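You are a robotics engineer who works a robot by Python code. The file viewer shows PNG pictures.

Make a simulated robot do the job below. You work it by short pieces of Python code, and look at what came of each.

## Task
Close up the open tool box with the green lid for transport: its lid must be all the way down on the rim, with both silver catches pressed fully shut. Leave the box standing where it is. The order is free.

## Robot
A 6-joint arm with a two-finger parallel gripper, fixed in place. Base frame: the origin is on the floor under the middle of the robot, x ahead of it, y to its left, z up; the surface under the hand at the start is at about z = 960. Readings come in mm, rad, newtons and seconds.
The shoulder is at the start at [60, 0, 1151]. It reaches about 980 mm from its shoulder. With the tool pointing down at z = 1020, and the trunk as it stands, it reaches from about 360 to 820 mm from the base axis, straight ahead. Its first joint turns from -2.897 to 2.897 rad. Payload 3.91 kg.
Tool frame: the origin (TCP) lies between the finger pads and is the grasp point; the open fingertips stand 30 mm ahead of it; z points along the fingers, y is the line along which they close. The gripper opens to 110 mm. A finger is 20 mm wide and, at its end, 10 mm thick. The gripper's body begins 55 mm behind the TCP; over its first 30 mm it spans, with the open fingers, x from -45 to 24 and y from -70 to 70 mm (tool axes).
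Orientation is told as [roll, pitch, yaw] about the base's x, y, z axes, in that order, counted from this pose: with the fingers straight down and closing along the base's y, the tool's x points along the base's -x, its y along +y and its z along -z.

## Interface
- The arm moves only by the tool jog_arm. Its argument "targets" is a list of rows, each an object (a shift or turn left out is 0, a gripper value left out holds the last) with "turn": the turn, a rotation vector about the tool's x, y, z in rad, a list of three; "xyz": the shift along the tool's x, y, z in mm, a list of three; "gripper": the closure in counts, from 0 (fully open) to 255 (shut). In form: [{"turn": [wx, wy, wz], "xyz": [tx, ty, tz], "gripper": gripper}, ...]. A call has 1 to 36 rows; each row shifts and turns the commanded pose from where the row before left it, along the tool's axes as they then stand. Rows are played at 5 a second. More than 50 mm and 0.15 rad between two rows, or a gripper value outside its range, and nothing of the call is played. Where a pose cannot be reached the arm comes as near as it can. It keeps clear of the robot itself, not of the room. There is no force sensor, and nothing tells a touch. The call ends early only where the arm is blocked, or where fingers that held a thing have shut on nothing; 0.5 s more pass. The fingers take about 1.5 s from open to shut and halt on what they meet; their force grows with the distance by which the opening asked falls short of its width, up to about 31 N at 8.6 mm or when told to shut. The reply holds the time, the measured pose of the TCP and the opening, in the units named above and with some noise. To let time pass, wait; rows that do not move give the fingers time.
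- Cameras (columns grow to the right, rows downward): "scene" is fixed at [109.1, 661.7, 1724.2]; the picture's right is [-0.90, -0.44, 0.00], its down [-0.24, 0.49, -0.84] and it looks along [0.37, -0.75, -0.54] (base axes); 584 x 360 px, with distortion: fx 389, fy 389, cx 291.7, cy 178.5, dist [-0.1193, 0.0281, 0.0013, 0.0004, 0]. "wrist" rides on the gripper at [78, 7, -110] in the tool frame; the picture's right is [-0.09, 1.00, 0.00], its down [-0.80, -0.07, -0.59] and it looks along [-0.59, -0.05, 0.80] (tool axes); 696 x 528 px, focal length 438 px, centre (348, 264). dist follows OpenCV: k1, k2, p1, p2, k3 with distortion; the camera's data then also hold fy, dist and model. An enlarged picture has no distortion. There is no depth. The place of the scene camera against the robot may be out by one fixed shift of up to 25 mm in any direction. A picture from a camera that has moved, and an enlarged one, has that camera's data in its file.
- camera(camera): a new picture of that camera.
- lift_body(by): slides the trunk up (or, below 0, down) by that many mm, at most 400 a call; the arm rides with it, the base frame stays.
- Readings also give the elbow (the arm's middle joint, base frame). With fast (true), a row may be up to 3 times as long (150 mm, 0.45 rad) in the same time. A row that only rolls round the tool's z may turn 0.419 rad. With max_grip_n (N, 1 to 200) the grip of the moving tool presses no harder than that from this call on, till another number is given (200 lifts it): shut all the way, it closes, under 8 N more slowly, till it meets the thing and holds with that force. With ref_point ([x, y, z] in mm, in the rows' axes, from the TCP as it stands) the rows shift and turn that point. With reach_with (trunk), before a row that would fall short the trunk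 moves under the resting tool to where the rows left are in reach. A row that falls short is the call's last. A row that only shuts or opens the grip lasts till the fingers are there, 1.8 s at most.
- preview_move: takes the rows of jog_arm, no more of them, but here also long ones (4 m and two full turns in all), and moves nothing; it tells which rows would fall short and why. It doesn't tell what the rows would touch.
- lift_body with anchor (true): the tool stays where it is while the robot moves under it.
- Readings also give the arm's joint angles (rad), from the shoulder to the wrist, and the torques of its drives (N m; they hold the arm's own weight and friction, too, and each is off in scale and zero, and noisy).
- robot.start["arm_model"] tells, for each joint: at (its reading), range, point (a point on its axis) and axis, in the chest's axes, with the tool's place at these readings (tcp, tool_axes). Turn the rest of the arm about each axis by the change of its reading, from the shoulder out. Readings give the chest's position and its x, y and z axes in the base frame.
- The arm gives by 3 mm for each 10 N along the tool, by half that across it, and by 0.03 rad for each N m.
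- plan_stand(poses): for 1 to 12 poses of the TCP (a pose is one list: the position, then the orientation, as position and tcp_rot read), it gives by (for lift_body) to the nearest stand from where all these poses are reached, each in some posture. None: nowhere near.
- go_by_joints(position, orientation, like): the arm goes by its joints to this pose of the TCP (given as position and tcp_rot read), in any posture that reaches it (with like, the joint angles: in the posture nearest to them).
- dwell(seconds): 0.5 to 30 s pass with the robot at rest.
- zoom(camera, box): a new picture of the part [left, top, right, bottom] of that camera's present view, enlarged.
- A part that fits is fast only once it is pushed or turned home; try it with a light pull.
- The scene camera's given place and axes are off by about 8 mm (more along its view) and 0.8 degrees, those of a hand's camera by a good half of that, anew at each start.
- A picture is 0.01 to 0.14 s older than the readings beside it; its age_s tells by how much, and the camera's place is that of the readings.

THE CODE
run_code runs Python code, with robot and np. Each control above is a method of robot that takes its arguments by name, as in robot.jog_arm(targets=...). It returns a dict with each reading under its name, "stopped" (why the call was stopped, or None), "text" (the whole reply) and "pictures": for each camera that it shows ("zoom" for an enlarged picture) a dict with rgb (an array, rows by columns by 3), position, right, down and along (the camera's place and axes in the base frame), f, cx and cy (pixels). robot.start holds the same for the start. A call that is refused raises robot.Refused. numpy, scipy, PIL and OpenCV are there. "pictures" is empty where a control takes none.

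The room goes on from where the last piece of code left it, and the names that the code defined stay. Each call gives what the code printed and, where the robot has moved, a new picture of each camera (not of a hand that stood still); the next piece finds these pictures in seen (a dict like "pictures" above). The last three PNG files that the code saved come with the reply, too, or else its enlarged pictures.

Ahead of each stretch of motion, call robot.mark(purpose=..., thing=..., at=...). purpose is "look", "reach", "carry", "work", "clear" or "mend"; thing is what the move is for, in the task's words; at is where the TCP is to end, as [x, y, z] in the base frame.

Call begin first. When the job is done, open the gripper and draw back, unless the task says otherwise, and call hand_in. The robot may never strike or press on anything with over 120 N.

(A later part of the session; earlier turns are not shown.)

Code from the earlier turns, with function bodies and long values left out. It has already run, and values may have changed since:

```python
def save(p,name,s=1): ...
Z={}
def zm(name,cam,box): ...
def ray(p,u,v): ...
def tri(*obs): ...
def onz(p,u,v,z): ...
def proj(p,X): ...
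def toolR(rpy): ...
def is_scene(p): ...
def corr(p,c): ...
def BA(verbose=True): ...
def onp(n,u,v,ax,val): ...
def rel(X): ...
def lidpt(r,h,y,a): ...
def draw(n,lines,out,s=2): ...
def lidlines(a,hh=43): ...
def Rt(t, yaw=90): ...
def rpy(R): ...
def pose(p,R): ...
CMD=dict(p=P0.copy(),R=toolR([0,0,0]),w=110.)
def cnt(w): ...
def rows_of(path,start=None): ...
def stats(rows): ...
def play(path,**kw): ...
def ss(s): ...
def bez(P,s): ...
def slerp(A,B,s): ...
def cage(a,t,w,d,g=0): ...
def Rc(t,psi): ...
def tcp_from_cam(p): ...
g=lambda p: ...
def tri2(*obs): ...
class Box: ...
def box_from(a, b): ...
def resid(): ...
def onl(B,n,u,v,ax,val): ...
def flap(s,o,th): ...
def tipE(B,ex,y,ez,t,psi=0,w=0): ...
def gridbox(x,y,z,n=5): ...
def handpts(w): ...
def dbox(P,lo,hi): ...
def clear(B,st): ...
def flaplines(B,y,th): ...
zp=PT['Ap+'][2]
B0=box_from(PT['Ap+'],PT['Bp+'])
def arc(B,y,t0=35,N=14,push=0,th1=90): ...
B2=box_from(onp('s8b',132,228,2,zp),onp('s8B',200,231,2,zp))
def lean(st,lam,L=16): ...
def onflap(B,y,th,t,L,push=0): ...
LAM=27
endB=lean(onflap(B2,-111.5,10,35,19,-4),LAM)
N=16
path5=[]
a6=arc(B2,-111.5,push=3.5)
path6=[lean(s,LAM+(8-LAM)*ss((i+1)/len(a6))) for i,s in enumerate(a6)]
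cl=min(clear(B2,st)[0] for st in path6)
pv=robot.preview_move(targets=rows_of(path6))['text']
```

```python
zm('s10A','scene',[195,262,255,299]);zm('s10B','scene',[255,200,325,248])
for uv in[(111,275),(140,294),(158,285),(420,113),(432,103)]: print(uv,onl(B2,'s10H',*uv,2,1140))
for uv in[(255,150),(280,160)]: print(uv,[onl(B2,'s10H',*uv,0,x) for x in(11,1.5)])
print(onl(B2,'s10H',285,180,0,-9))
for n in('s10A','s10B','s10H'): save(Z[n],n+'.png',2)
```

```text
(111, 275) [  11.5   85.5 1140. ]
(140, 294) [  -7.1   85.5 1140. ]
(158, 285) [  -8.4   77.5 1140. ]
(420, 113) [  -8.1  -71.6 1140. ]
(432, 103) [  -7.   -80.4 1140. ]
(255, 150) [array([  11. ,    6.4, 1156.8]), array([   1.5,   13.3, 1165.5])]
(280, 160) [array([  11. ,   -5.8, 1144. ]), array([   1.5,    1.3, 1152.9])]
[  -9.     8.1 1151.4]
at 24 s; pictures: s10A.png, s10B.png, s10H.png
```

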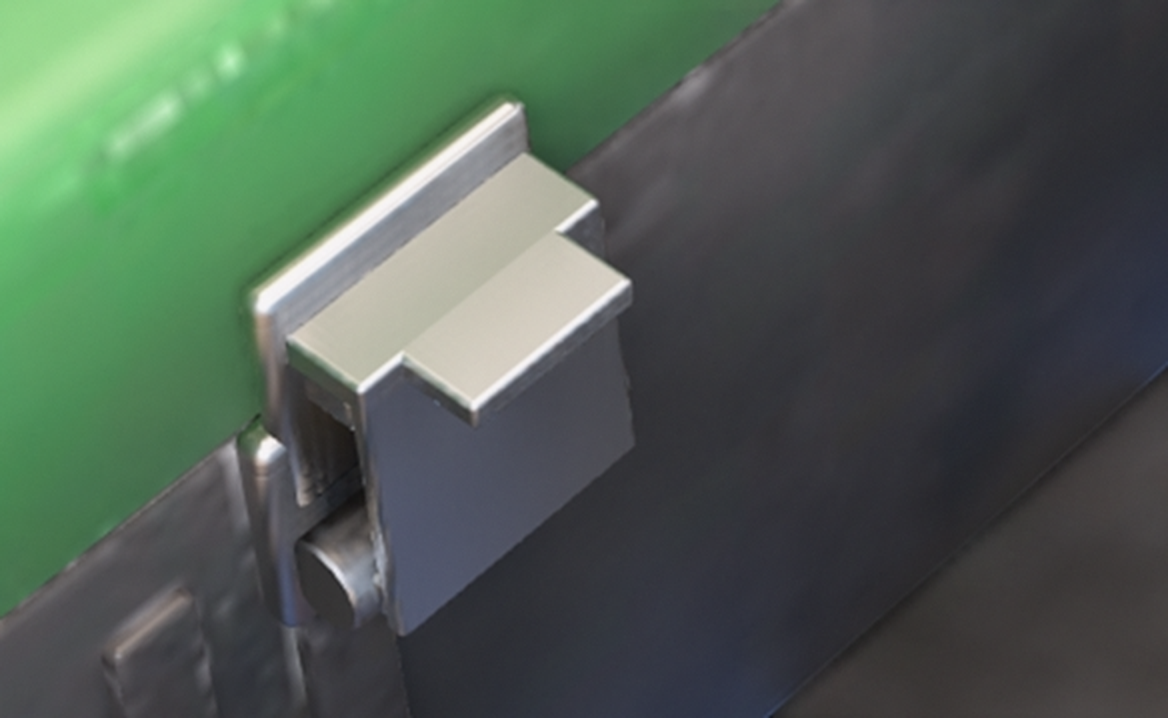

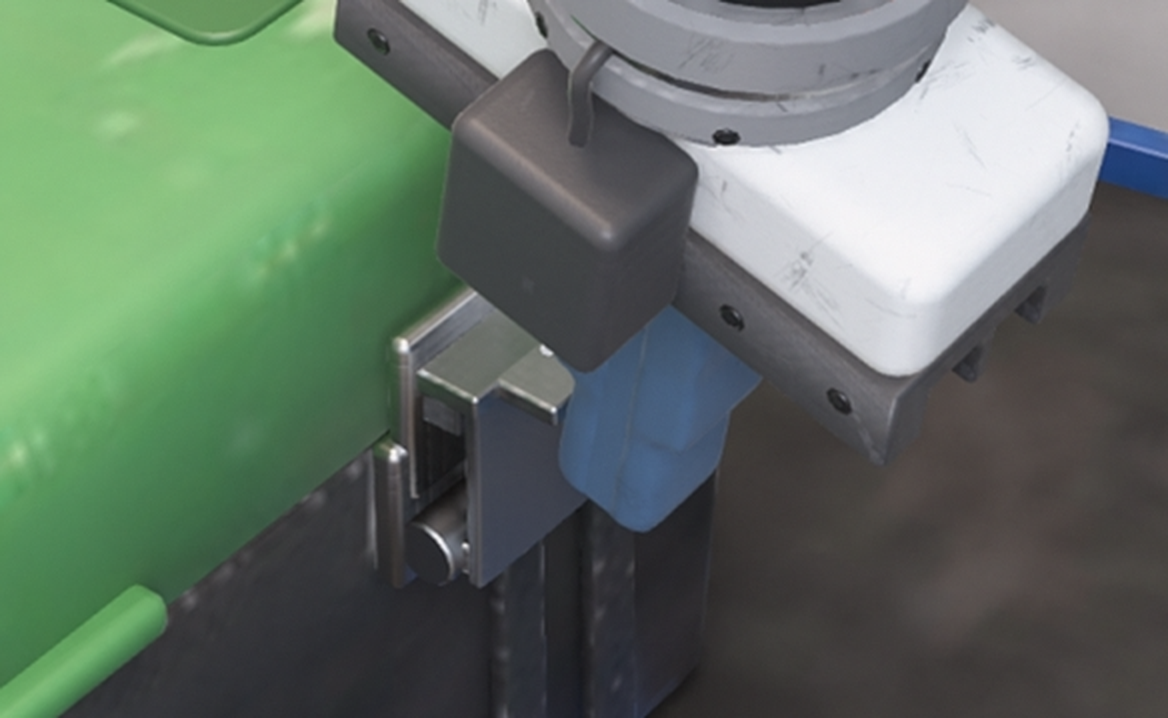

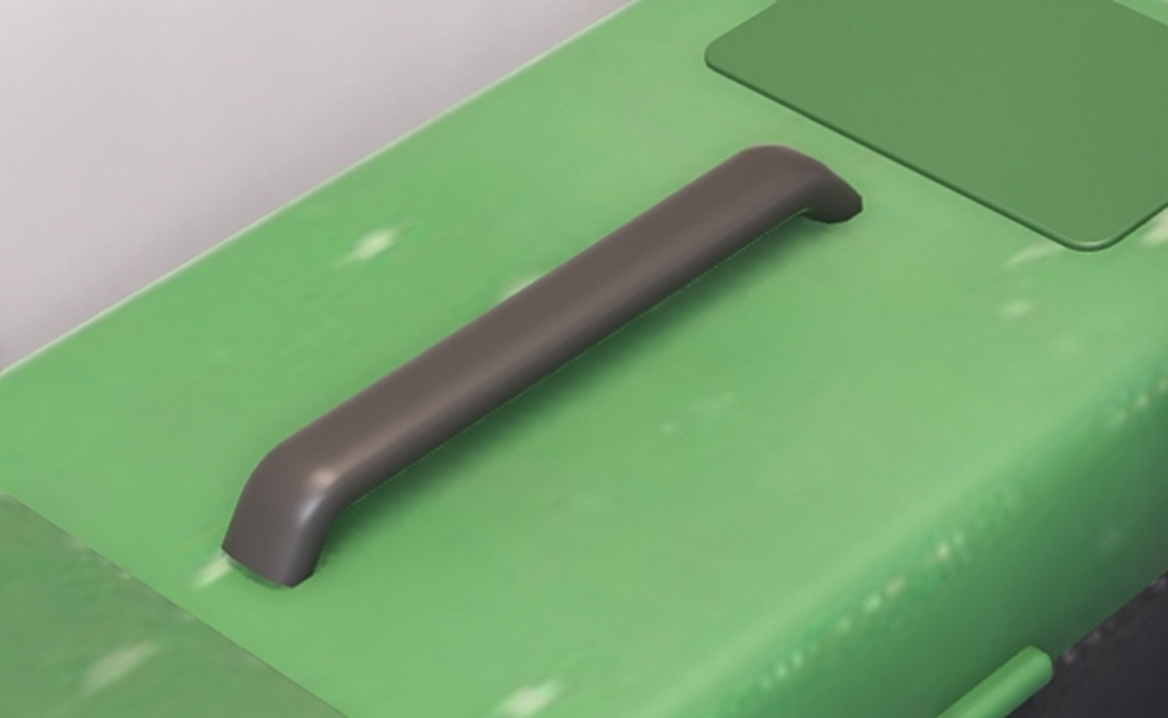

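```python
B3=box_from(onp('s10A',132,223,2,zp),onp('s10B',196,227,2,zp));print(B3.c,B3.yaw)
Rg=Rc(0,B3.yaw);pg=B3.w([0,0,1200])
N=16;path7=[]
for i in range(1,N+1):
    s=ss(i/N)
    path7.append((bez([CMD['p'],CMD['p']+B3.R@[-55,0,25],B3.w([-150,-80,1260]),pg+[0,0,60],pg],s),slerp(CMD['R'],Rg,ss((i-3)/(N-5))),0 if i<8 else 56))
for st in path7: print(B3.l(st[0]).round(),st[2],clear(B3,st)[0])
print(stats(rows_of(path7)))
pv=robot.preview_move(targets=rows_of(path7))['text'];print(pv)
assert pv.startswith('every') and min(clear(B3,st)[0] for st in path7)>12
robot.mark(purpose='mend',thing='tool box',at=[float(x) for x in pg])
r=play(path7)
zm('s11A','scene',[195,262,255,299]);zm('s11B','scene',[255,200,325,248]);zm('w11','wrist',[130,0,570,334])
```

```text
[575.62164273 108.39923121   0.        ] -12.97924569114158
[-146. -108. 1110.] 0 25.3
[-152. -108. 1115.] 0 31.2
[-159. -107. 1123.] 0 38.0
[-163. -104. 1136.] 0 42.5
[-162.  -99. 1154.] 0 42.0
[-154.  -90. 1176.] 0 35.0
[-138.  -78. 1197.] 0 33.5
[-115.  -64. 1215.] 56 48.2
[ -88.  -48. 1228.] 56 54.7
[ -61.  -33. 1234.] 56 60.2
[ -37.  -20. 1234.] 56 60.8
[ -18.  -10. 1228.] 56 55.9
[  -7.   -4. 1219.] 56 47.6
[-2.00e+00 -1.00e+00  1.21e+03] 56 38.6
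[  -0.   -0. 1203.] 56 31.6
[   0.    0. 1200.] 56 29.0
(16, np.float64(33.7), np.float64(0.04))
every row is in reach
time_s: 27.4
position: [575.1, 106.3, 1201.7]
tcp_rot: [-0.003, -0.003, 1.344]
gripper_width: 56.4
joint angles: [-0.204, 0.342, 0.0, 1.627, 0.0, 1.169, -1.138]
joint torques: [0.06, -18.12, 0.0, -8.38, 0.04, -0.01, 0.05]
elbow: [225.0, 34.7, 1516.8]
joints allow a turn about the tool's z of: [4.014, -1.745]
trunk travel left (down, up): [-576.0, 34.0]
chest position: [0.1, -0.6, 1150.8]
chest axes: [[1.0, 0.0, -0.0002], [0.0, 1.0, 0.0], [0.0002, 0.0, 1.0]]
stopped None err [-0.5 -2.1  1.7] [ 0.002 -0.004 -0.   ]
at 27 s; pictures: scene, wrist, 138_zoom.png, 139_zoom.png, 140_zoom.png
```

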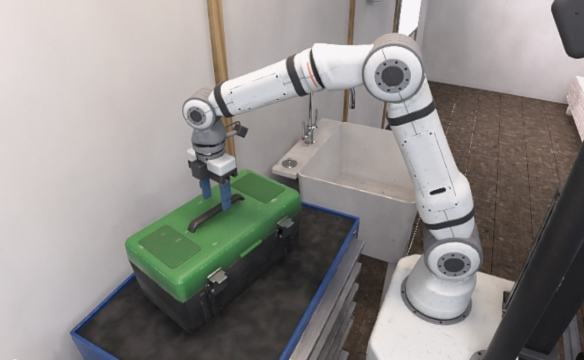

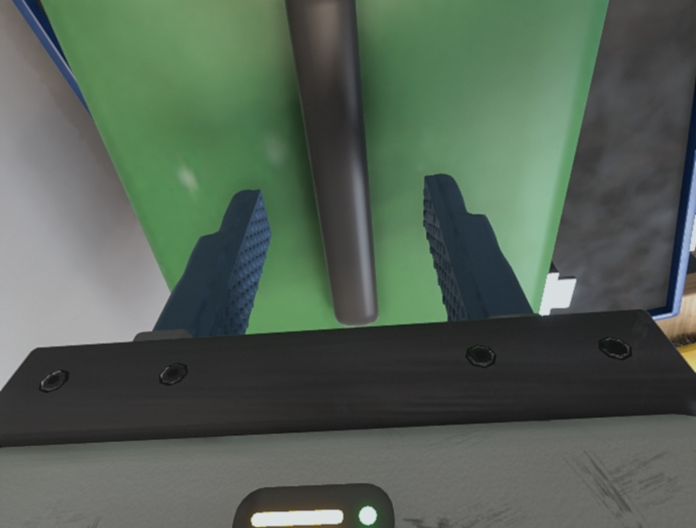

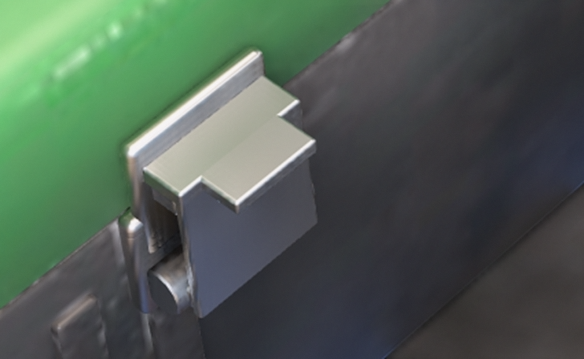

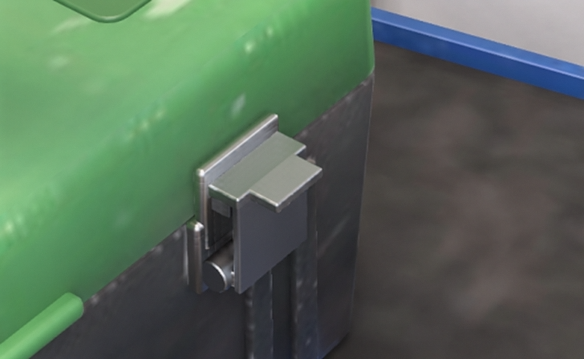

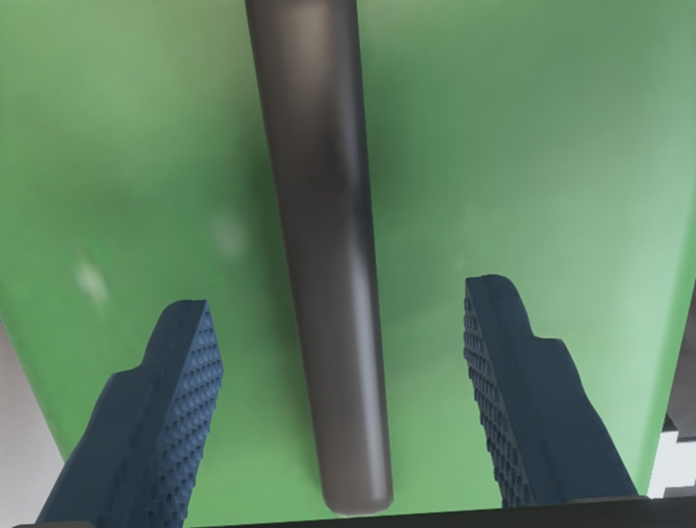

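```python
x,e=tri2(('s10H',188,122),('w11',92,281));print('lid mark',B3.l(x),e)
hs=[onl(B3,'w11',*uv,2,1155) for uv in[(247,5),(357,5),(288,260),(375,260),(322,490),(393,490)]];print(np.array(hs))
xc,_=tcp_from_cam(Z['w11']);print(xc,CMD['p'])
hx=np.mean([h[0] for h in hs]);zl=x[2]
assert 1135<zl<1144 and abs(hx)<5
CMD['p']=xc.copy()
pg2=B3.w([hx,1,max(zl,1139)+3+30])
path8=[(CMD['p']+(pg2-CMD['p'])*ss(i/5),Rg,56 if i<3 else 40) for i in range(1,6)]+[(pg2,Rg,0)]
robot.mark(purpose='mend',thing='tool box',at=[float(v) for v in pg2])
r=play(path8)
```

```text
lid mark [  68.61242485   -3.47786577 1138.3       ] [0.1, 0.1]
[[  12.5  -65.5 1155. ]
 [  -8.8  -63.5 1155. ]
 [  12.1  -12.1 1155. ]
 [  -8.8  -10.3 1155. ]
 [  12.4   63.3 1155. ]
 [  -9.2   65.2 1155. ]]
[ 575.79081792  107.19880173 1200.28258806] [ 575.62164273  108.39923121 1200.        ]
time_s: 29.4
position: [578.2, 109.8, 1173.8]
tcp_rot: [0.0, 0.002, 1.341]
gripper_width: 21.9
joint angles: [-0.209, 0.374, 0.0, 1.66, -0.002, 1.108, -1.133]
joint torques: [-0.05, -18.21, 0.18, -8.17, 0.05, 0.07, 0.0]
elbow: [236.6, 39.2, 1507.7]
joints allow a turn about the tool's z of: [4.014, -1.745]
trunk travel left (down, up): [-576.0, 34.0]
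chest position: [-0.0, -0.6, 1150.8]
chest axes: [[1.0, 0.0, -0.0002], [0.0, 1.0, 0.0], [0.0002, 0.0, 1.0]]
stopped None err [0.7 0.8 1.8] [-0.002  0.    -0.003]
at 29 s; pictures: scene, wrist
```

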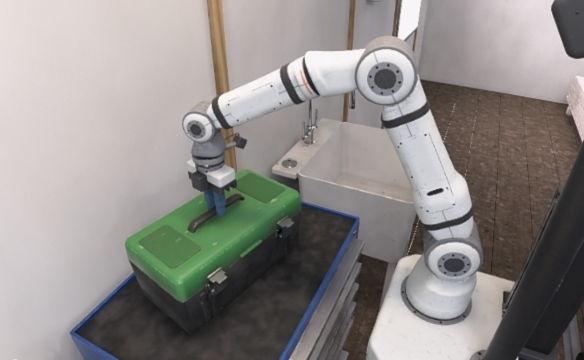

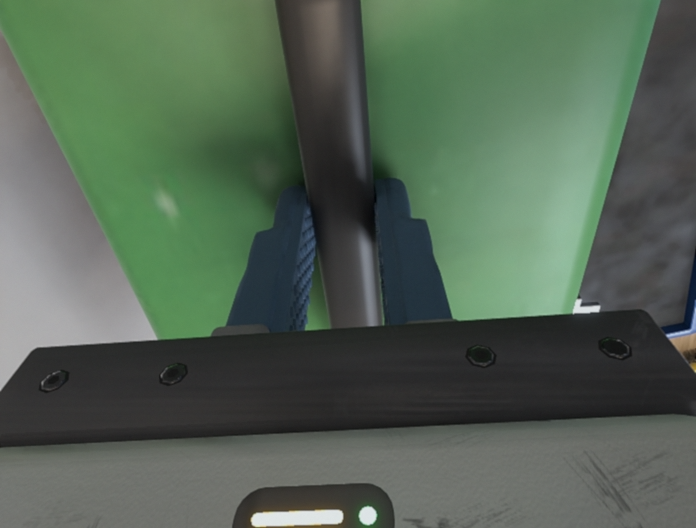

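```python
Z['w12']=seen['wrist']
pT=B0.w(B3.l(pg2));print(pT)
path9=[(pg2+[0,0,13*ss(i/5)],Rg,0) for i in range(1,6)]
robot.mark(purpose='mend',thing='tool box',at=[float(v) for v in path9[-1][0]])
r=play(path9)
zm('s13A','scene',[195,262,255,299]);zm('s13B','scene',[255,200,325,248]);zm('s13','scene',[110,160,330,345])
print(tcp_from_cam(robot.camera(camera='wrist')['pictures']['wrist'])[0],tcp_from_cam(Z['w12'])[0])
```

```text
[ 520.68923276  110.9028263  1172.        ]
time_s: 31.6
position: [576.2, 109.8, 1186.7]
tcp_rot: [0.002, 0.002, 1.341]
gripper_width: 21.7
joint angles: [-0.209, 0.358, 0.0, 1.646, -0.002, 1.14, -1.133]
joint torques: [0.24, -26.25, 0.49, -14.77, -0.1, 0.05, 0.1]
elbow: [230.9, 37.9, 1512.3]
joints allow a turn about the tool's z of: [4.014, -1.745]
trunk travel left (down, up): [-576.0, 34.0]
chest position: [1.6, -0.8, 1151.3]
chest axes: [[1.0, 0.0, -0.0011], [0.0, 1.0, -0.0002], [0.0011, 0.0002, 1.0]]
stopped None err [-1.3  0.8  1.7] [-0.001  0.002 -0.003]
[ 576.89962084  109.14964211 1183.71044054] [ 578.67352629  109.29894195 1171.90495754]
at 32 s; pictures: scene, wrist, 145_zoom.png, 146_zoom.png, 147_zoom.png
```

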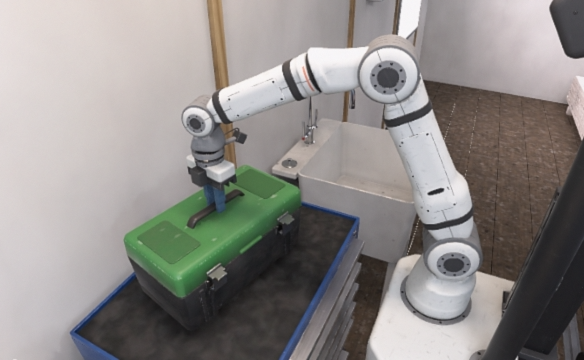

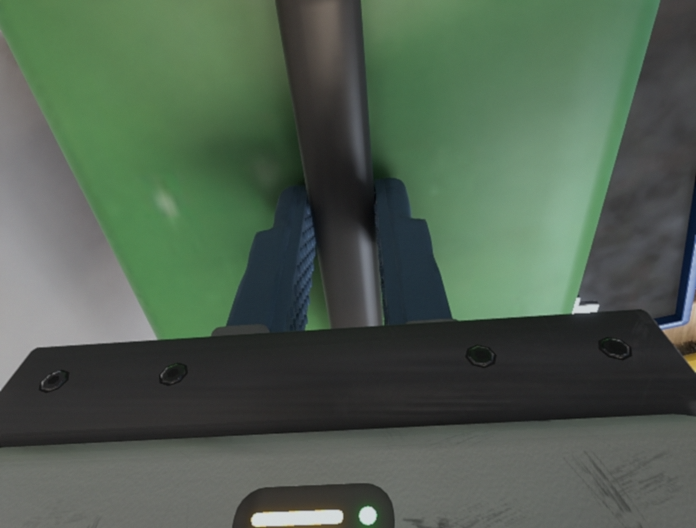

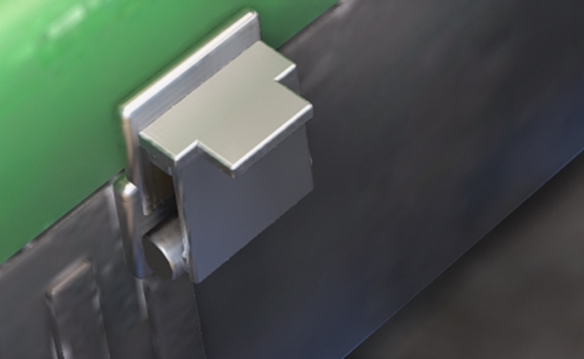

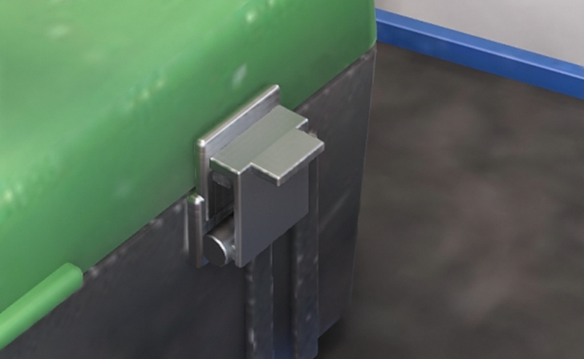

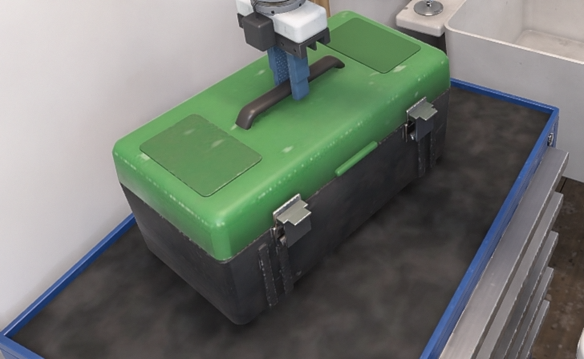

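```python
RT=Rc(0,B0.yaw);N=15;path10=[]
for i in range(1,N+1):
    s=ss(i/11);h=13*(1-ss((i-9)/6))
    path10.append((pg2+(pT-pg2)*s+[0,0,h],slerp(Rg,RT,s),0))
robot.mark(purpose='mend',thing='tool box',at=[float(v) for v in pT])
r=play(path10)
zm('s14A','scene',[230,265,300,320]);zm('s14B','scene',[275,205,335,250])
```

```text
time_s: 34.7
position: [521.3, 111.6, 1175.0]
tcp_rot: [0.006, 0.002, 1.567]
gripper_width: 21.7
joint angles: [-0.237, 0.244, 0.0, 1.845, -0.002, 1.056, -1.33]
joint torques: [-0.16, -22.66, 0.17, -13.59, 0.2, 0.0, 0.01]
elbow: [189.7, 32.3, 1529.2]
joints allow a turn about the tool's z of: [4.363, -1.571]
trunk travel left (down, up): [-576.0, 34.0]
chest position: [1.6, -0.7, 1151.4]
chest axes: [[1.0, 0.0, -0.0012], [0.0, 1.0, -0.0002], [0.0012, 0.0002, 1.0]]
stopped None err [0.6 0.7 3. ] [-0.002  0.006 -0.005]
at 35 s; pictures: scene, wrist, 151_zoom.png, 152_zoom.png
```

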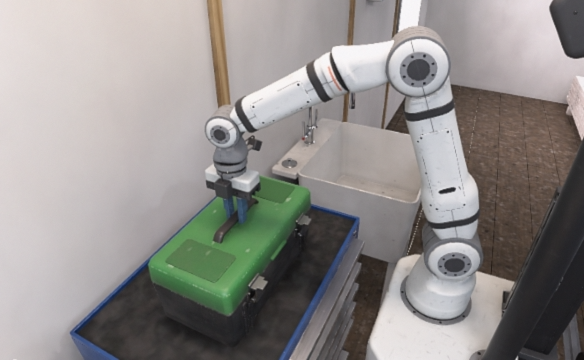

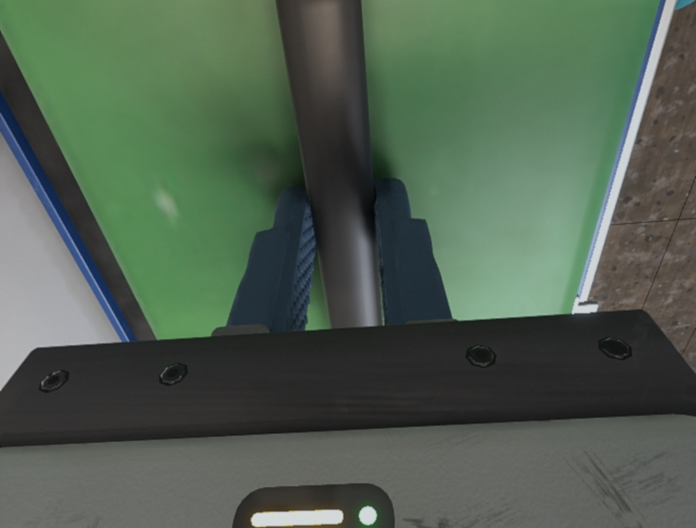

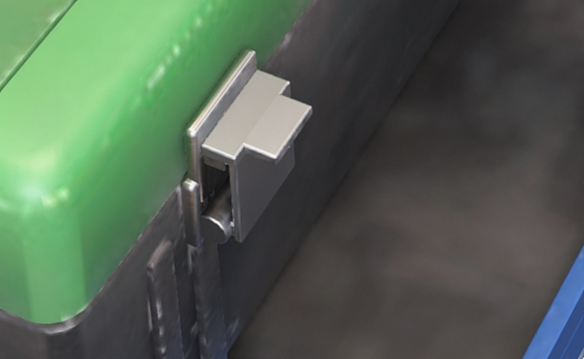

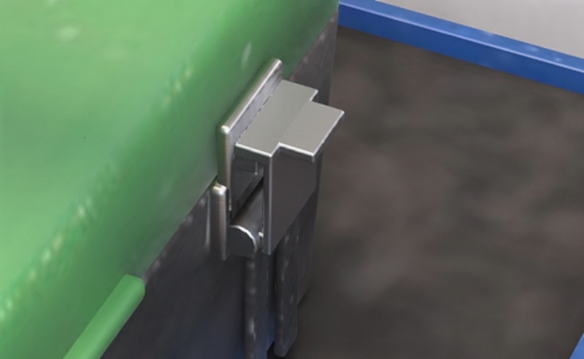

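```python
pd=pT-[0,0,2]
robot.mark(purpose='mend',thing='tool box',at=[float(v) for v in pd])
r=play([(pd,RT,0)])
pe=pT+[-50,0,150]
path11=[(pd,RT,50)]+[(bez([pd,pd+[0,0,90],pe],ss(i/10)),RT,110) for i in range(1,11)]
robot.mark(purpose='clear',thing='tool box',at=[float(v) for v in pe])
r=play(path11)
zm('s15A','scene',[230,265,300,320]);zm('s15B','scene',[275,205,335,250]);zm('s15','scene',[130,160,340,350])
```

```text
time_s: 35.3
position: [520.5, 113.1, 1173.3]
tcp_rot: [0.008, 0.002, 1.567]
gripper_width: 21.7
joint angles: [-0.237, 0.246, 0.0, 1.845, 0.0, 1.056, -1.33]
joint torques: [-1.03, -20.23, -0.1, -11.48, 0.21, -0.4, 0.06]
elbow: [189.2, 29.9, 1530.4]
joints allow a turn about the tool's z of: [4.363, -1.571]
trunk travel left (down, up): [-576.0, 34.0]
chest position: [1.1, -1.1, 1151.5]
chest axes: [[1.0, 0.0, -0.0007], [0.0, 1.0, 0.0001], [0.0007, -0.0001, 1.0]]
stopped None err [-0.2  2.2  3.3] [-0.002  0.008 -0.005]
time_s: 39.0
position: [471.2, 110.6, 1322.6]
tcp_rot: [-0.002, -0.001, 1.57]
gripper_width: 110.0
joint angles: [-0.262, 0.04, 0.0, 1.691, 0.002, 1.408, -1.307]
joint torques: [0.09, -11.24, 0.2, -8.79, 0.04, 0.03, 0.01]
elbow: [112.4, 13.5, 1546.7]
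joints allow a turn about the tool's z of: [4.189, -1.571]
trunk travel left (down, up): [-576.0, 34.0]
chest position: [0.4, -0.2, 1151.3]
chest axes: [[1.0, 0.0, -0.0002], [0.0, 1.0, 0.0], [0.0002, 0.0, 1.0]]
stopped None err [ 0.5 -0.3  0.6] [ 0.001 -0.002 -0.002]
at 39 s; pictures: scene, wrist, 156_zoom.png, 157_zoom.png, 158_zoom.png
```

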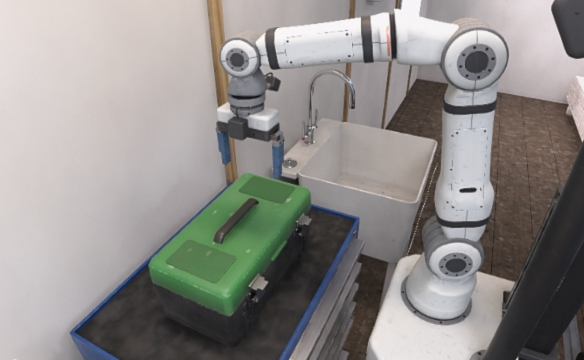

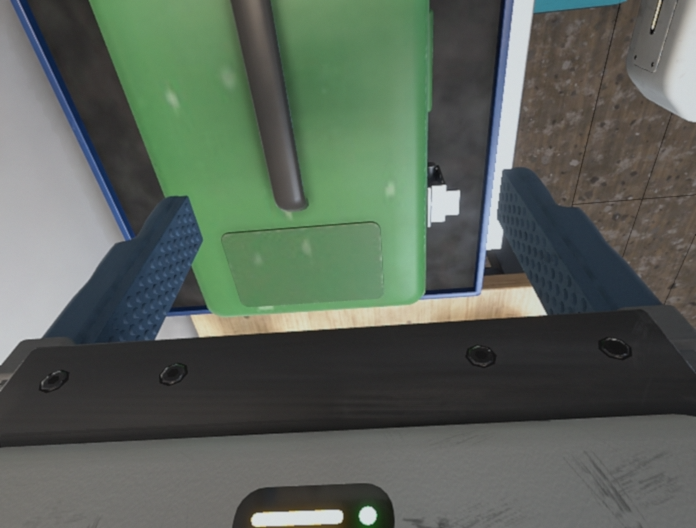

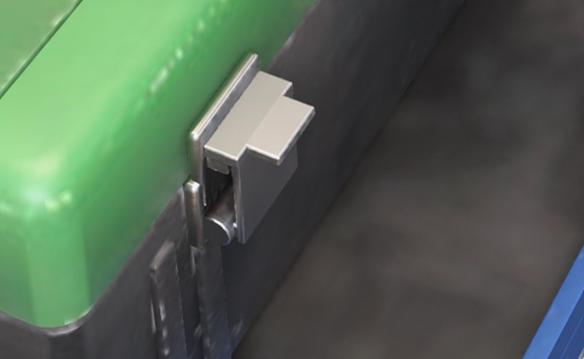

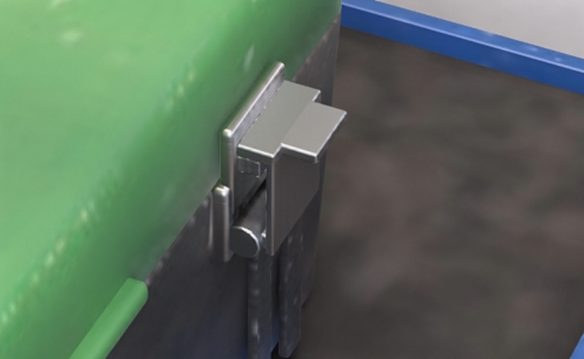

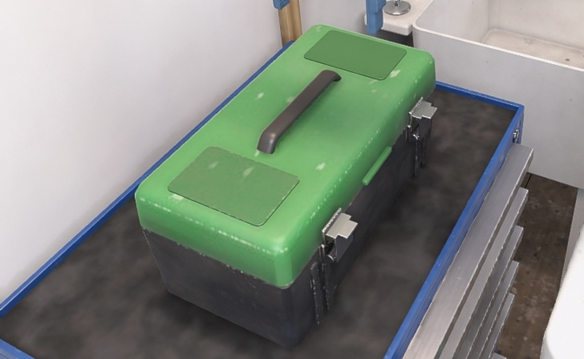

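```python
B4=box_from(onp('s15A',192,186,2,zp),onp('s15B',220,190,2,zp));print('shift',(B4.c-B0.c).round(1),'turn',round(B4.yaw-B0.yaw,2))
print('A flap top/bottom',onl(B4,'s15A',237,160,1,129.5),onl(B4,'s15A',244,243,1,128.5),'hook tip',onl(B4,'s15A',205,148,1,129.5))
print('B flap top/bottom',onl(B4,'s15B',271,154,1,-94.5),onl(B4,'s15B',273,255,1,-95.5),'hook tip',onl(B4,'s15B',238,145,1,-94.5))
```

```text
shift [-0.2  0.   0. ] turn -0.02
A flap top/bottom [-119.3  129.5 1096.8] [-118.5  128.5 1055.5] hook tip [-107.5  129.5 1096.6]
B flap top/bottom [-119.5  -94.5 1098.6] [-120.1  -95.5 1057. ] hook tip [-108.4  -94.5 1098.2]
at 39 s; pictures: none, as the robot has not moved
```

Request:
hand_in()

```text
Handed in.
```

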